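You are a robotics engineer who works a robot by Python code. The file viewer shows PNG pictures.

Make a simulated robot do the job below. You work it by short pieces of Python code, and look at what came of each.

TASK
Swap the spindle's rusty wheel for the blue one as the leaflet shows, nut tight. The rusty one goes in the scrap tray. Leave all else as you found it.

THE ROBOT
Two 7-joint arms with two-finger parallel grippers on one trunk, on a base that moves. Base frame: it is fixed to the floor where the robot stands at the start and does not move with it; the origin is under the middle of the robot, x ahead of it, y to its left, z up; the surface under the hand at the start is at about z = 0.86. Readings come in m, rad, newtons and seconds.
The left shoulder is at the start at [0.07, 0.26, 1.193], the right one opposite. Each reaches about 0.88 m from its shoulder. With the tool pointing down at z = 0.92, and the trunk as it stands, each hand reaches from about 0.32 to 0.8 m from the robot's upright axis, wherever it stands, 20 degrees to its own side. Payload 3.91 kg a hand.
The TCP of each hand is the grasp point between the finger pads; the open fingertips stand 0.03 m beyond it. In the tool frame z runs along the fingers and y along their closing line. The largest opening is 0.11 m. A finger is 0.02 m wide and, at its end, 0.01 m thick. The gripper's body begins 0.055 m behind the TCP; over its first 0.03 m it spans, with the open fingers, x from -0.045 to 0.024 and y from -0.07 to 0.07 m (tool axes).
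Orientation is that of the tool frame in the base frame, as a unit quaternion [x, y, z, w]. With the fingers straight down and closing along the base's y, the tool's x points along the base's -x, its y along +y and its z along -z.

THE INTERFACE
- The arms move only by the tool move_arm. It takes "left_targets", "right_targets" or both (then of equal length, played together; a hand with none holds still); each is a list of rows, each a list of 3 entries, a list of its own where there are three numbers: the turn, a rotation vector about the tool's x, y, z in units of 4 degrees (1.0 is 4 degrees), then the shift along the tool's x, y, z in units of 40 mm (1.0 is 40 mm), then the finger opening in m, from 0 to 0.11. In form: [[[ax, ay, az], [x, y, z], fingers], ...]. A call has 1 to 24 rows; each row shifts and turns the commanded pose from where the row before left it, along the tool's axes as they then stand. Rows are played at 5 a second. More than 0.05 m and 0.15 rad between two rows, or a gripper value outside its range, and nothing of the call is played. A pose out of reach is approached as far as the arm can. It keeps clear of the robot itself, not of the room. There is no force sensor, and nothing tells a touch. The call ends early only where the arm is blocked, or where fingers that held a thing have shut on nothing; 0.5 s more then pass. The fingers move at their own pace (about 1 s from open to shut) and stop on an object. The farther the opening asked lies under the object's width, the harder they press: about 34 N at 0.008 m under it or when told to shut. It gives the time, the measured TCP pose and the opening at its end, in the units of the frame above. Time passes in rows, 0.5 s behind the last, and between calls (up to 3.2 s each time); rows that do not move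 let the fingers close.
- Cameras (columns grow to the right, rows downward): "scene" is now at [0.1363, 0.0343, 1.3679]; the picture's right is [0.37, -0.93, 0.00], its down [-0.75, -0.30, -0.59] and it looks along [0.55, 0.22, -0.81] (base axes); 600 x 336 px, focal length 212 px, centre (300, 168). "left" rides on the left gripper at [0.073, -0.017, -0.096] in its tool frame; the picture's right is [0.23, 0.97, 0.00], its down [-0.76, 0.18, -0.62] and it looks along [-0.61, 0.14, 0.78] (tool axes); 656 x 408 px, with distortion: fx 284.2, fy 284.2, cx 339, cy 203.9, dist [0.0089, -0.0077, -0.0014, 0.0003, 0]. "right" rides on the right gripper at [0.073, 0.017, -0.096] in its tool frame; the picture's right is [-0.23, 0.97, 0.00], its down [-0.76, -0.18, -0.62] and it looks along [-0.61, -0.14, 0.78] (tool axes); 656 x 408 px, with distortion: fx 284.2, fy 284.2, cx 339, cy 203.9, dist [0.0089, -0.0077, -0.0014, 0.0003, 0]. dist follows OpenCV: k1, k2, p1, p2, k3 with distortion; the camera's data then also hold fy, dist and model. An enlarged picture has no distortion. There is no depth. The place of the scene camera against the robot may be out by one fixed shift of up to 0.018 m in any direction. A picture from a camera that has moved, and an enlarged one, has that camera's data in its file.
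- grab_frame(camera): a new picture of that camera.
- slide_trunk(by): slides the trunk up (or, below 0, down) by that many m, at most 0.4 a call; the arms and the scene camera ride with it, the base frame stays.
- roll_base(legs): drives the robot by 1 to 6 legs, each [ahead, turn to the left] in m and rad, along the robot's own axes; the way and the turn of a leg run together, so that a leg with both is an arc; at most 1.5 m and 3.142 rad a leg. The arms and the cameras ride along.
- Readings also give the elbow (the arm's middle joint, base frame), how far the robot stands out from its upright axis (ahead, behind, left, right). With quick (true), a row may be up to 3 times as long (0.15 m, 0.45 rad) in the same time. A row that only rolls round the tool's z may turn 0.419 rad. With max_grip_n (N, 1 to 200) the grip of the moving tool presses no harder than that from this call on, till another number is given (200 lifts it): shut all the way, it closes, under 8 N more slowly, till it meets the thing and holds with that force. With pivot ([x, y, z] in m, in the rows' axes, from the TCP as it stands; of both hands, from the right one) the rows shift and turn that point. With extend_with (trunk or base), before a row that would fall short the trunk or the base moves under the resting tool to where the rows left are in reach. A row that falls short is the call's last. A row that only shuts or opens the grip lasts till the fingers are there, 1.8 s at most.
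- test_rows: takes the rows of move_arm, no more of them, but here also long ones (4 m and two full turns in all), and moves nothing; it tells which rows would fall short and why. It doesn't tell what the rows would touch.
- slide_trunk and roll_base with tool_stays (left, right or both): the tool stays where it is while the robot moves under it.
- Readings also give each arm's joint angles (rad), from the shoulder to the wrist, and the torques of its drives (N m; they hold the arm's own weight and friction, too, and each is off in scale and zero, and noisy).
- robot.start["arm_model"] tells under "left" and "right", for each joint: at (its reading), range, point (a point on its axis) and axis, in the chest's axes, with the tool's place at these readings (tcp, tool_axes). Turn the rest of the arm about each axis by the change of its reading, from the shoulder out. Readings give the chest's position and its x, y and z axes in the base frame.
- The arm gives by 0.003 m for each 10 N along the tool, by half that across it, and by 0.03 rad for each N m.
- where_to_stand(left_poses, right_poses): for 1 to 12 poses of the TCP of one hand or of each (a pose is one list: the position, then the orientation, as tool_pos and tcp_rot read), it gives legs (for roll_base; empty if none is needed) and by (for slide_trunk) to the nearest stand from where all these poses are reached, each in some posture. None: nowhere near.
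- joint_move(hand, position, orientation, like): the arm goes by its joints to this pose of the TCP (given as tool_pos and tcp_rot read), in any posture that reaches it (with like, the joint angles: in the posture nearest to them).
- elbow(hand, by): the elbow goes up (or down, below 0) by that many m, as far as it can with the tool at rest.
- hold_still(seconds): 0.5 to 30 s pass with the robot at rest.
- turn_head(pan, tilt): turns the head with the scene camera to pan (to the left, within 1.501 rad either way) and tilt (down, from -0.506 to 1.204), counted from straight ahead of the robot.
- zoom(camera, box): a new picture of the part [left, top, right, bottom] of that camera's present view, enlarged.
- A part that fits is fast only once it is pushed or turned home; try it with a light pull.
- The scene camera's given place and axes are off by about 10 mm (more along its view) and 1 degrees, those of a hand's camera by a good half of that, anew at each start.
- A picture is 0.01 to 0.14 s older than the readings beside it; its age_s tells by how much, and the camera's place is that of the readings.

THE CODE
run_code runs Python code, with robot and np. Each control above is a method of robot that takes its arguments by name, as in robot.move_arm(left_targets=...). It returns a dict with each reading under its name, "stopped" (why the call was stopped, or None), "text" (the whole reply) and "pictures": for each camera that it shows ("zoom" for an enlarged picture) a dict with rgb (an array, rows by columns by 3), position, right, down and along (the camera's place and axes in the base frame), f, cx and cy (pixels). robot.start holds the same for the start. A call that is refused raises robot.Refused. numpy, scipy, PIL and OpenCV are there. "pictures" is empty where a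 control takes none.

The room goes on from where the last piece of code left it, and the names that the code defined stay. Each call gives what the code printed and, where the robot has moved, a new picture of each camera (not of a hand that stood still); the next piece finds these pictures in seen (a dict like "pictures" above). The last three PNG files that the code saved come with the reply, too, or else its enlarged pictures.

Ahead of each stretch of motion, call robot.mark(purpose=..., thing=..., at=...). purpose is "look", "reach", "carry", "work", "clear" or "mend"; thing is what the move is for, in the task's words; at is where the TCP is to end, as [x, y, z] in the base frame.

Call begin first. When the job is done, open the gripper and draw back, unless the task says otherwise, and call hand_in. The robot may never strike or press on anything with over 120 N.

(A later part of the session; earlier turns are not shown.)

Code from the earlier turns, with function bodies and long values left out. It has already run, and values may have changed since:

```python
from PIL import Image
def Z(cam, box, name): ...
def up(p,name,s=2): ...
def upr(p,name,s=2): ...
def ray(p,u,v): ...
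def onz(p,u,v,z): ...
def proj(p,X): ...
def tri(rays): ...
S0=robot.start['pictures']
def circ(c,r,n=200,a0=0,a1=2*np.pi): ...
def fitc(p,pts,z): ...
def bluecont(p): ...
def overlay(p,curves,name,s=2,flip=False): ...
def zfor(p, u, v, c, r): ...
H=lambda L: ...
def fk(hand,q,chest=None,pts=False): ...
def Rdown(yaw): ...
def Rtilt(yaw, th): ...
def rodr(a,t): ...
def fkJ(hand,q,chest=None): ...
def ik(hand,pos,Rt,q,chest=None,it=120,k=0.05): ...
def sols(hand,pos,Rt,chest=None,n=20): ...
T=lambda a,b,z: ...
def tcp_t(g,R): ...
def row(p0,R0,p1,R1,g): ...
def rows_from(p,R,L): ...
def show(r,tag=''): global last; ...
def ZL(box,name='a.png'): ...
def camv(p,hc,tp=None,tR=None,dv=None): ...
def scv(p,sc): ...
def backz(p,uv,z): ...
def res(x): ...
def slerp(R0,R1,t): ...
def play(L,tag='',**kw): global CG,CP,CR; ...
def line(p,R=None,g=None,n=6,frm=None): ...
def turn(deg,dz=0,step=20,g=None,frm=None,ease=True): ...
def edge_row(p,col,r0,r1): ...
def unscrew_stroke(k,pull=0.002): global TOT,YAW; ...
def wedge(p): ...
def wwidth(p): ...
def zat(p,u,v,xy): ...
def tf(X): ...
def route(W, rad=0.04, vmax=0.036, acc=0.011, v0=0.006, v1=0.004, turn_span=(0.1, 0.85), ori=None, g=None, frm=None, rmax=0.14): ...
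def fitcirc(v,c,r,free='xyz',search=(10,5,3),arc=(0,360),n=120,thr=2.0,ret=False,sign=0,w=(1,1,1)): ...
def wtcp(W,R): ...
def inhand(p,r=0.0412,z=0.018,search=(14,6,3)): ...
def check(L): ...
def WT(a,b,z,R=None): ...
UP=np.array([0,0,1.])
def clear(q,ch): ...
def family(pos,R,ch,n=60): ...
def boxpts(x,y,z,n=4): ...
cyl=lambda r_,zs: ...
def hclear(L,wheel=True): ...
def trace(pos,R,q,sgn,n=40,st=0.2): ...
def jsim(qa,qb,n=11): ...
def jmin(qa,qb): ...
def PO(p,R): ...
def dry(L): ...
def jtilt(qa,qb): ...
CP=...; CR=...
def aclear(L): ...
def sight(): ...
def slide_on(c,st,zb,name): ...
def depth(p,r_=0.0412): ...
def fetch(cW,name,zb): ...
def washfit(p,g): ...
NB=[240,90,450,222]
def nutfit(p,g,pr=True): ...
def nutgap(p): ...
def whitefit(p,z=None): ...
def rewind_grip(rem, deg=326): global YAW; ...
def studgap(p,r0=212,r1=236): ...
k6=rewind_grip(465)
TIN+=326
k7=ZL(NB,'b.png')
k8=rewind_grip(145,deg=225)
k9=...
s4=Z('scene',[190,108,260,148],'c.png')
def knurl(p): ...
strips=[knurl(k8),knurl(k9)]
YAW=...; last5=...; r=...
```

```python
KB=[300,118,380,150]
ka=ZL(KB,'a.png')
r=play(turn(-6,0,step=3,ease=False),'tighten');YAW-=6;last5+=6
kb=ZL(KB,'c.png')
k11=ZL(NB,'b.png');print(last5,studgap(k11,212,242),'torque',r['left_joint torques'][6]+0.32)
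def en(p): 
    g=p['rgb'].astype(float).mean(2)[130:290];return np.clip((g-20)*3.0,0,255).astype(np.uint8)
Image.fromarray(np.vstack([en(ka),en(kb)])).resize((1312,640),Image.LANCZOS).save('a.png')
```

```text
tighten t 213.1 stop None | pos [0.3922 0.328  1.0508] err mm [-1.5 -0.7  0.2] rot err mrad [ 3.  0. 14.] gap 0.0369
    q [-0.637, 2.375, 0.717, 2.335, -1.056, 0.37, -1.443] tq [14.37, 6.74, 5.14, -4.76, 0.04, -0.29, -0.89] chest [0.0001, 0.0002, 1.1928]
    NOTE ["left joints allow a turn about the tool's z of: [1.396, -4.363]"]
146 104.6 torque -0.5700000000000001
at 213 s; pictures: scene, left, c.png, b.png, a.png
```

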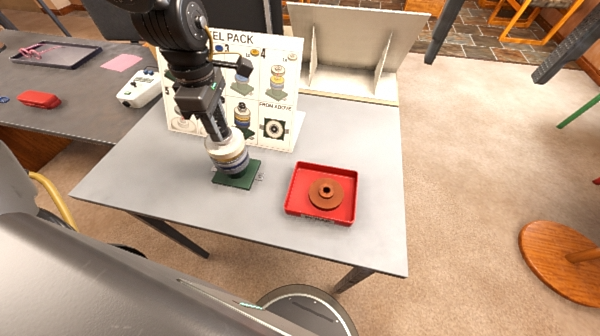

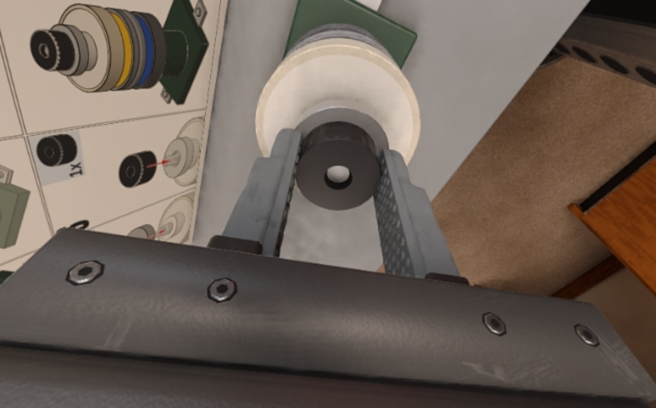

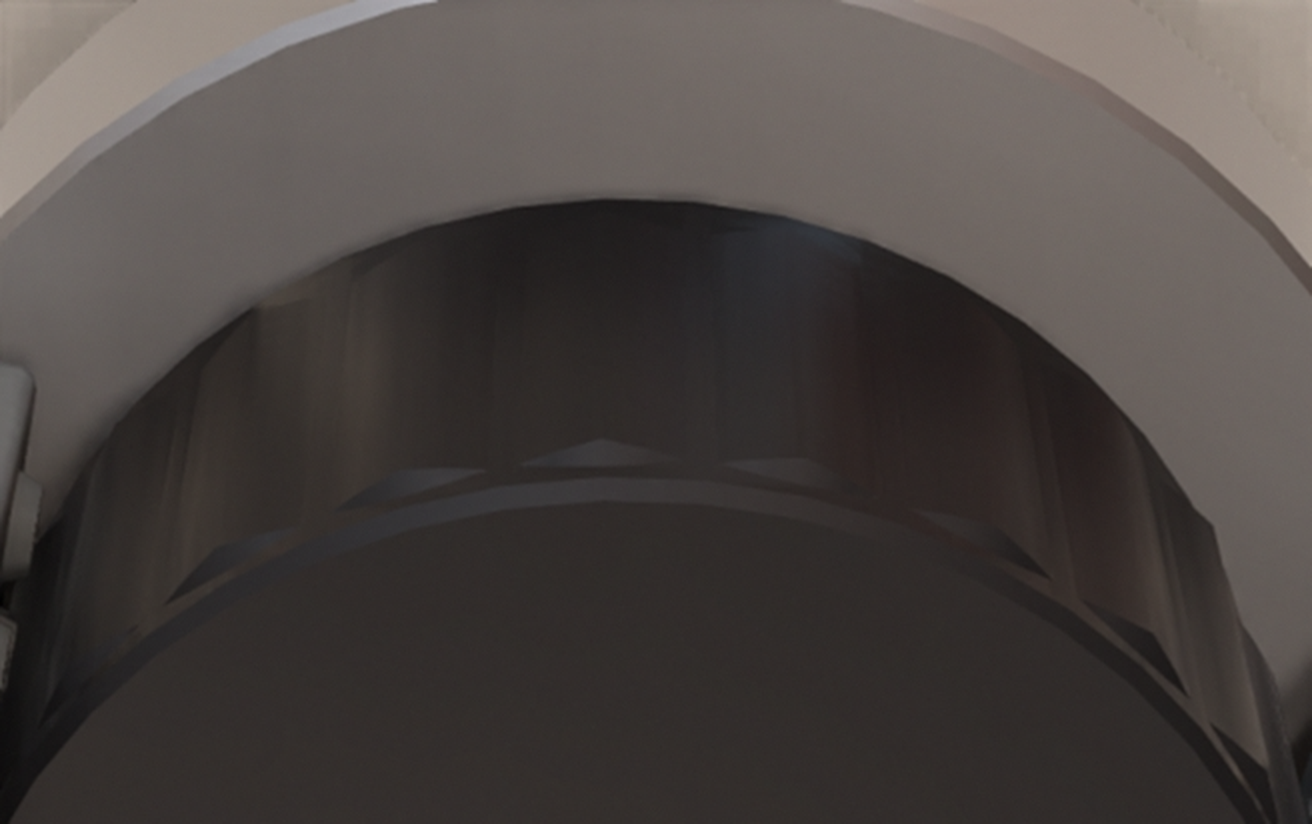

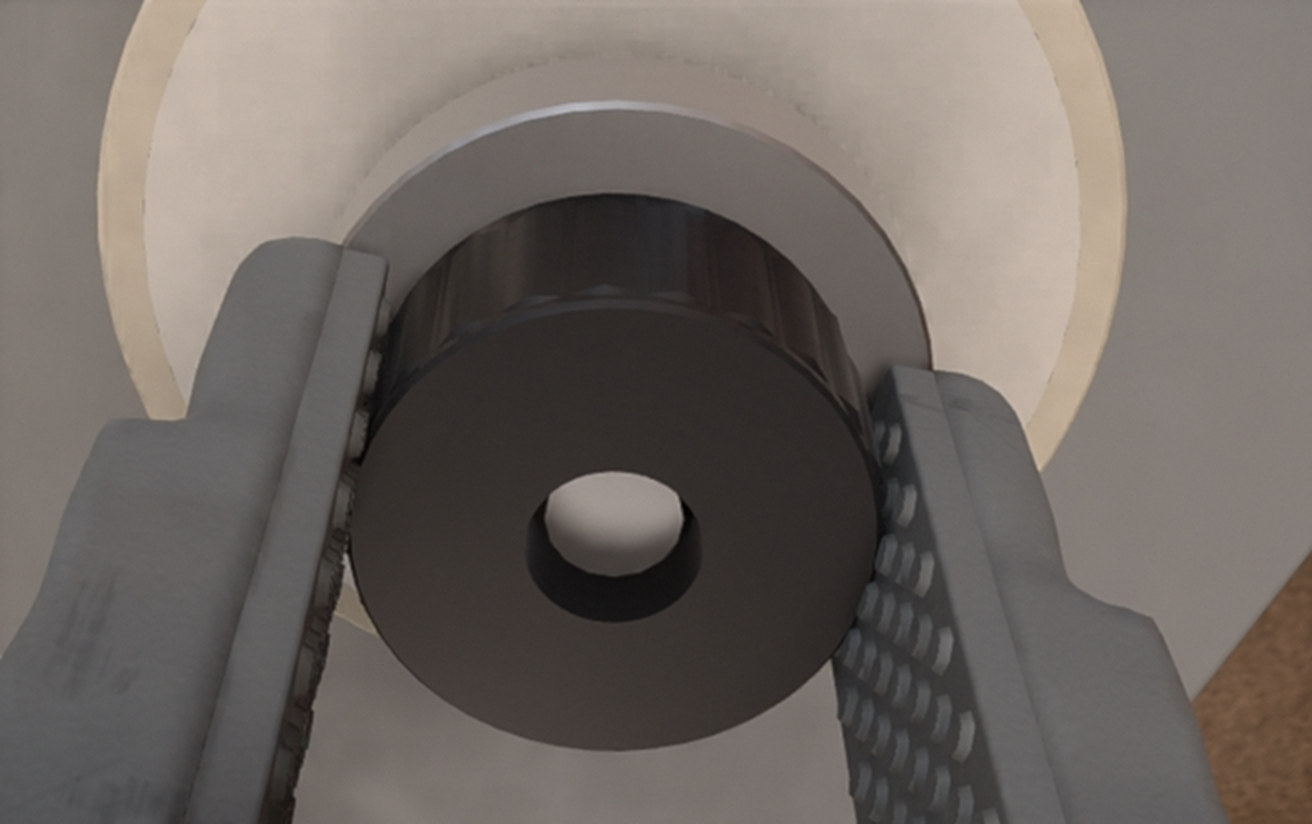

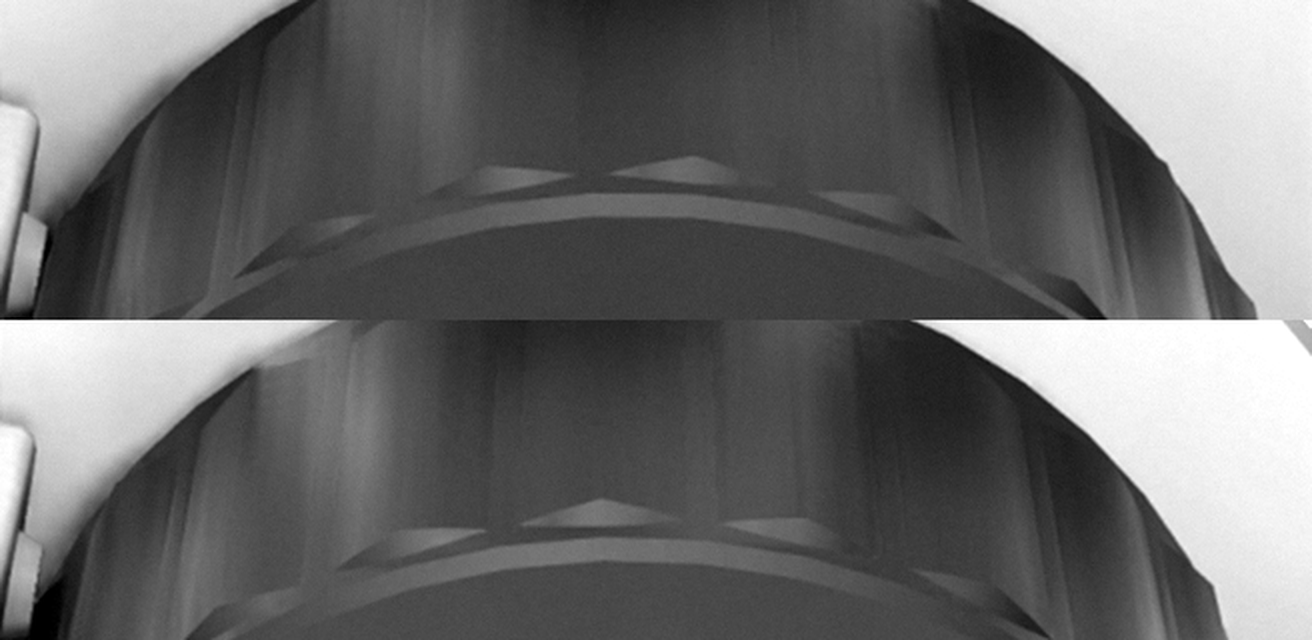

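```python
end=np.array([0.385,0.42,1.16])
robot.mark(purpose='clear',thing='nut',at=end.tolist())
L=[(CP,CR,0.07)]+route([CP+0.06*UP,end],rad=0.035,g=0.11);check(L)
r=play(L,'clear')
fs=Z('scene',[165,112,295,196],'a.png');up(fs,'a.png')
fa=Z('scene',[60,10,440,280],'b.png');up(fa,'b.png')
now=robot.grab_frame(camera='scene')['pictures']['scene']
Image.fromarray(np.vstack([S0['scene']['rgb'],now['rgb']])).resize((1200,1344),Image.LANCZOS).save('c.png')
```

```text
clear t 215.8 stop None | pos [0.3823 0.4191 1.1613] err mm [-2.7 -0.9  1.3] rot err mrad [ 0.  0. -0.] gap 0.1098
    q [-0.22, 2.33, 0.457, 2.126, -1.236, 0.684, -1.904] tq [9.82, 10.62, 4.57, -6.42, 0.02, -0.08, -0.3] chest [-0.0, -0.0011, 1.1925]
    NOTE ["left joints allow a turn about the tool's z of: [1.047, -4.887]"]
at 216 s; pictures: scene, left, a.png, b.png, c.png
```

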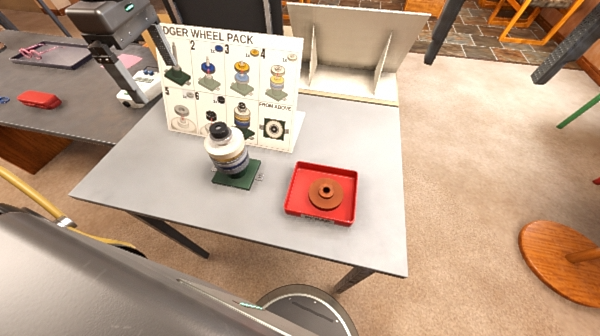

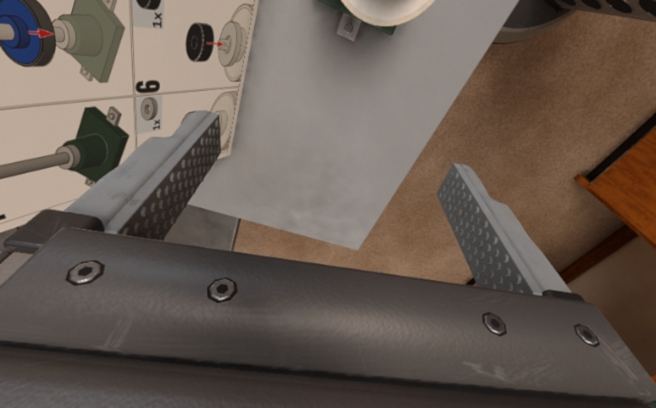

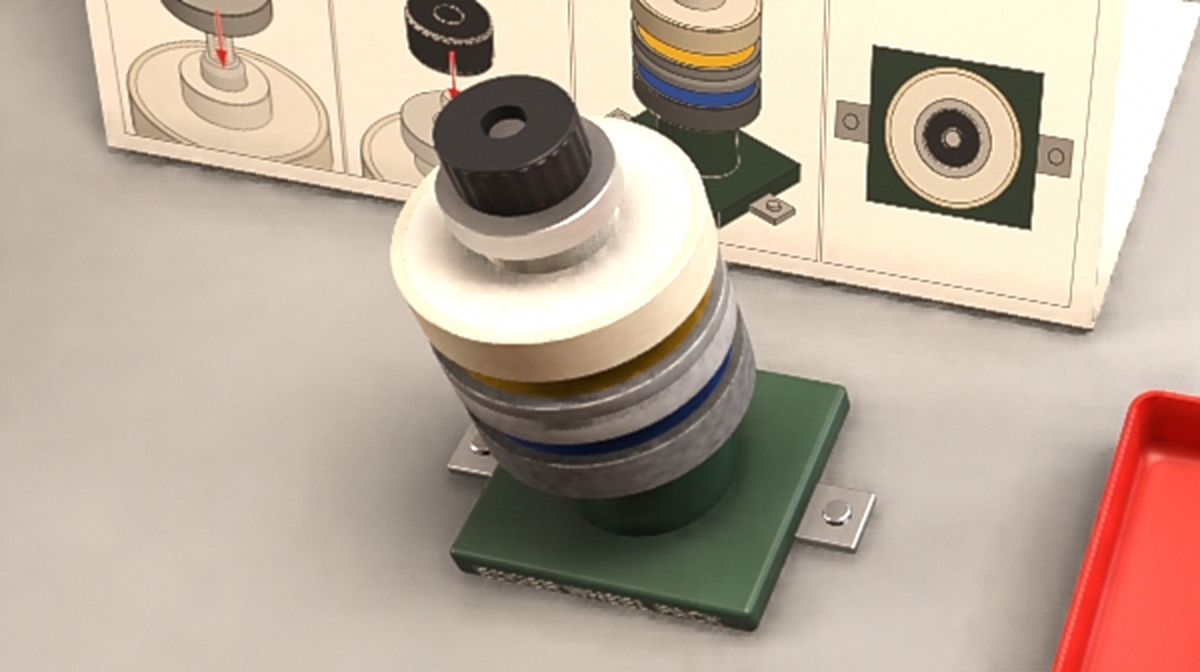

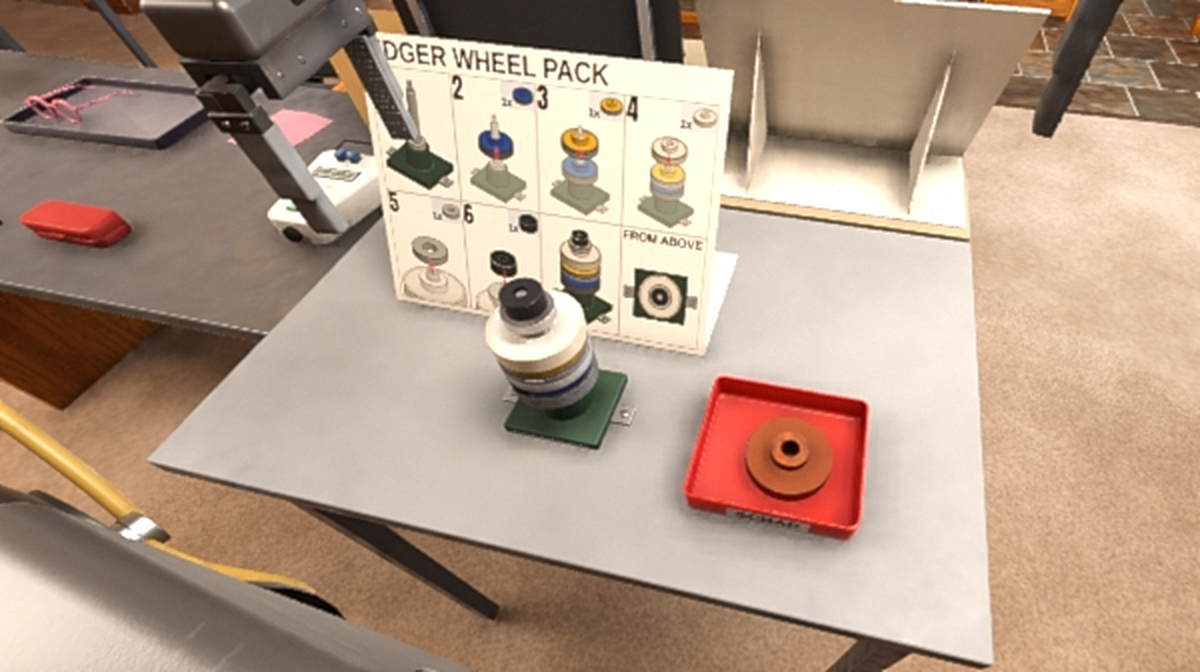

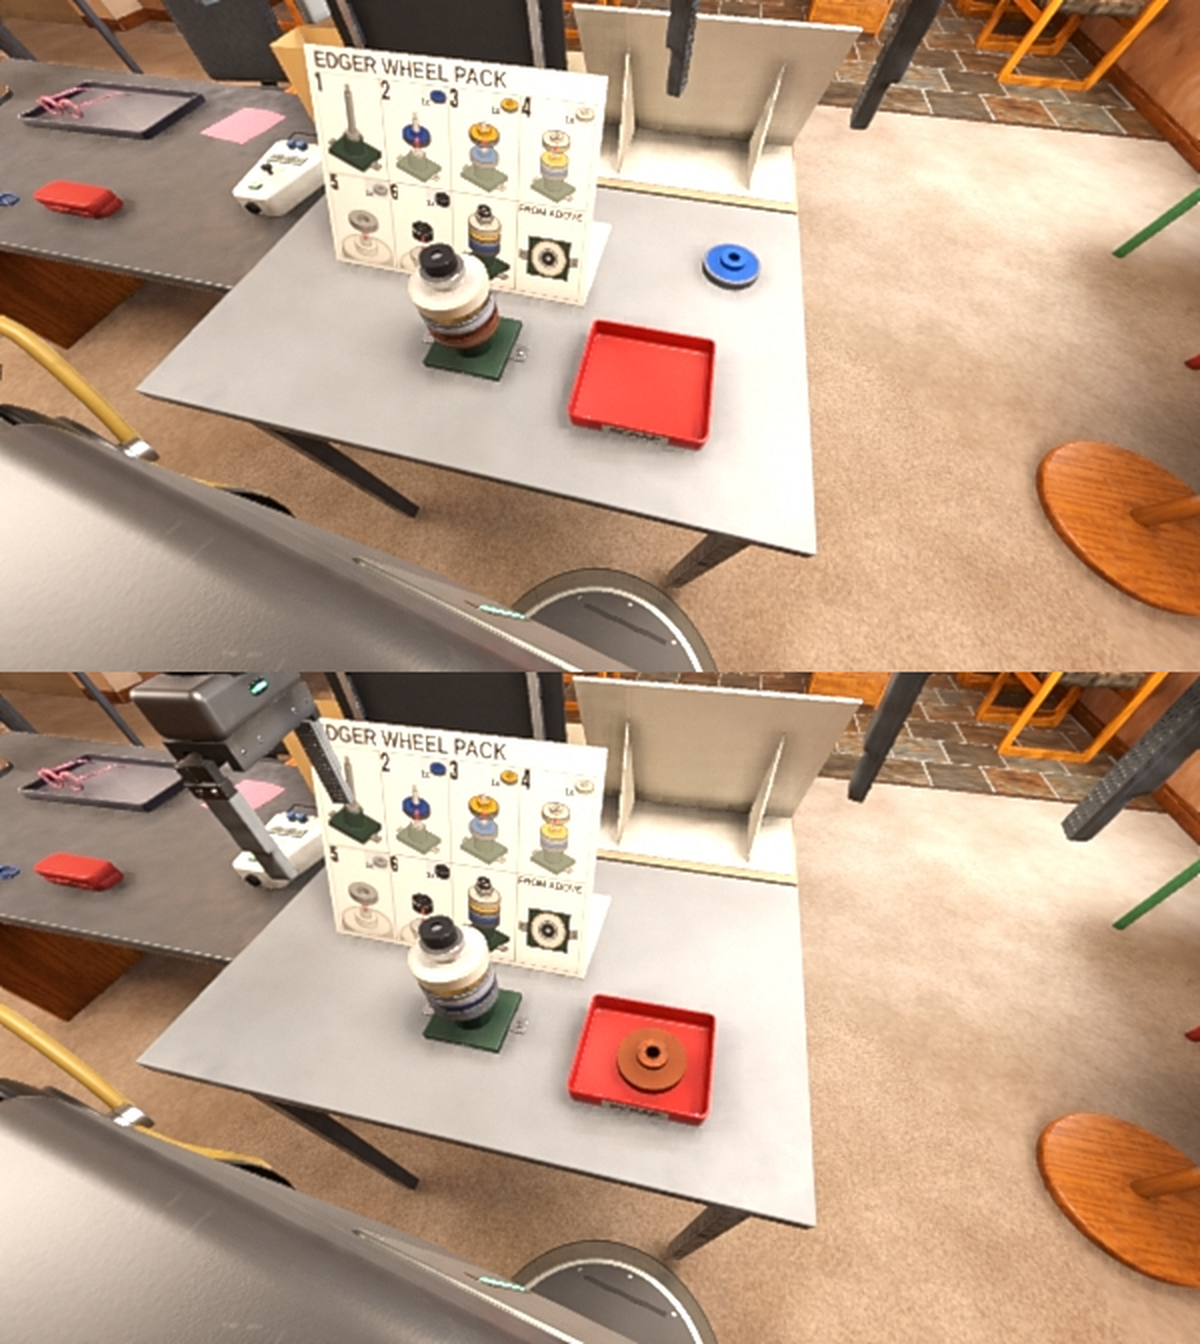

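Request:
hand_in()

```text
Handed in.
```

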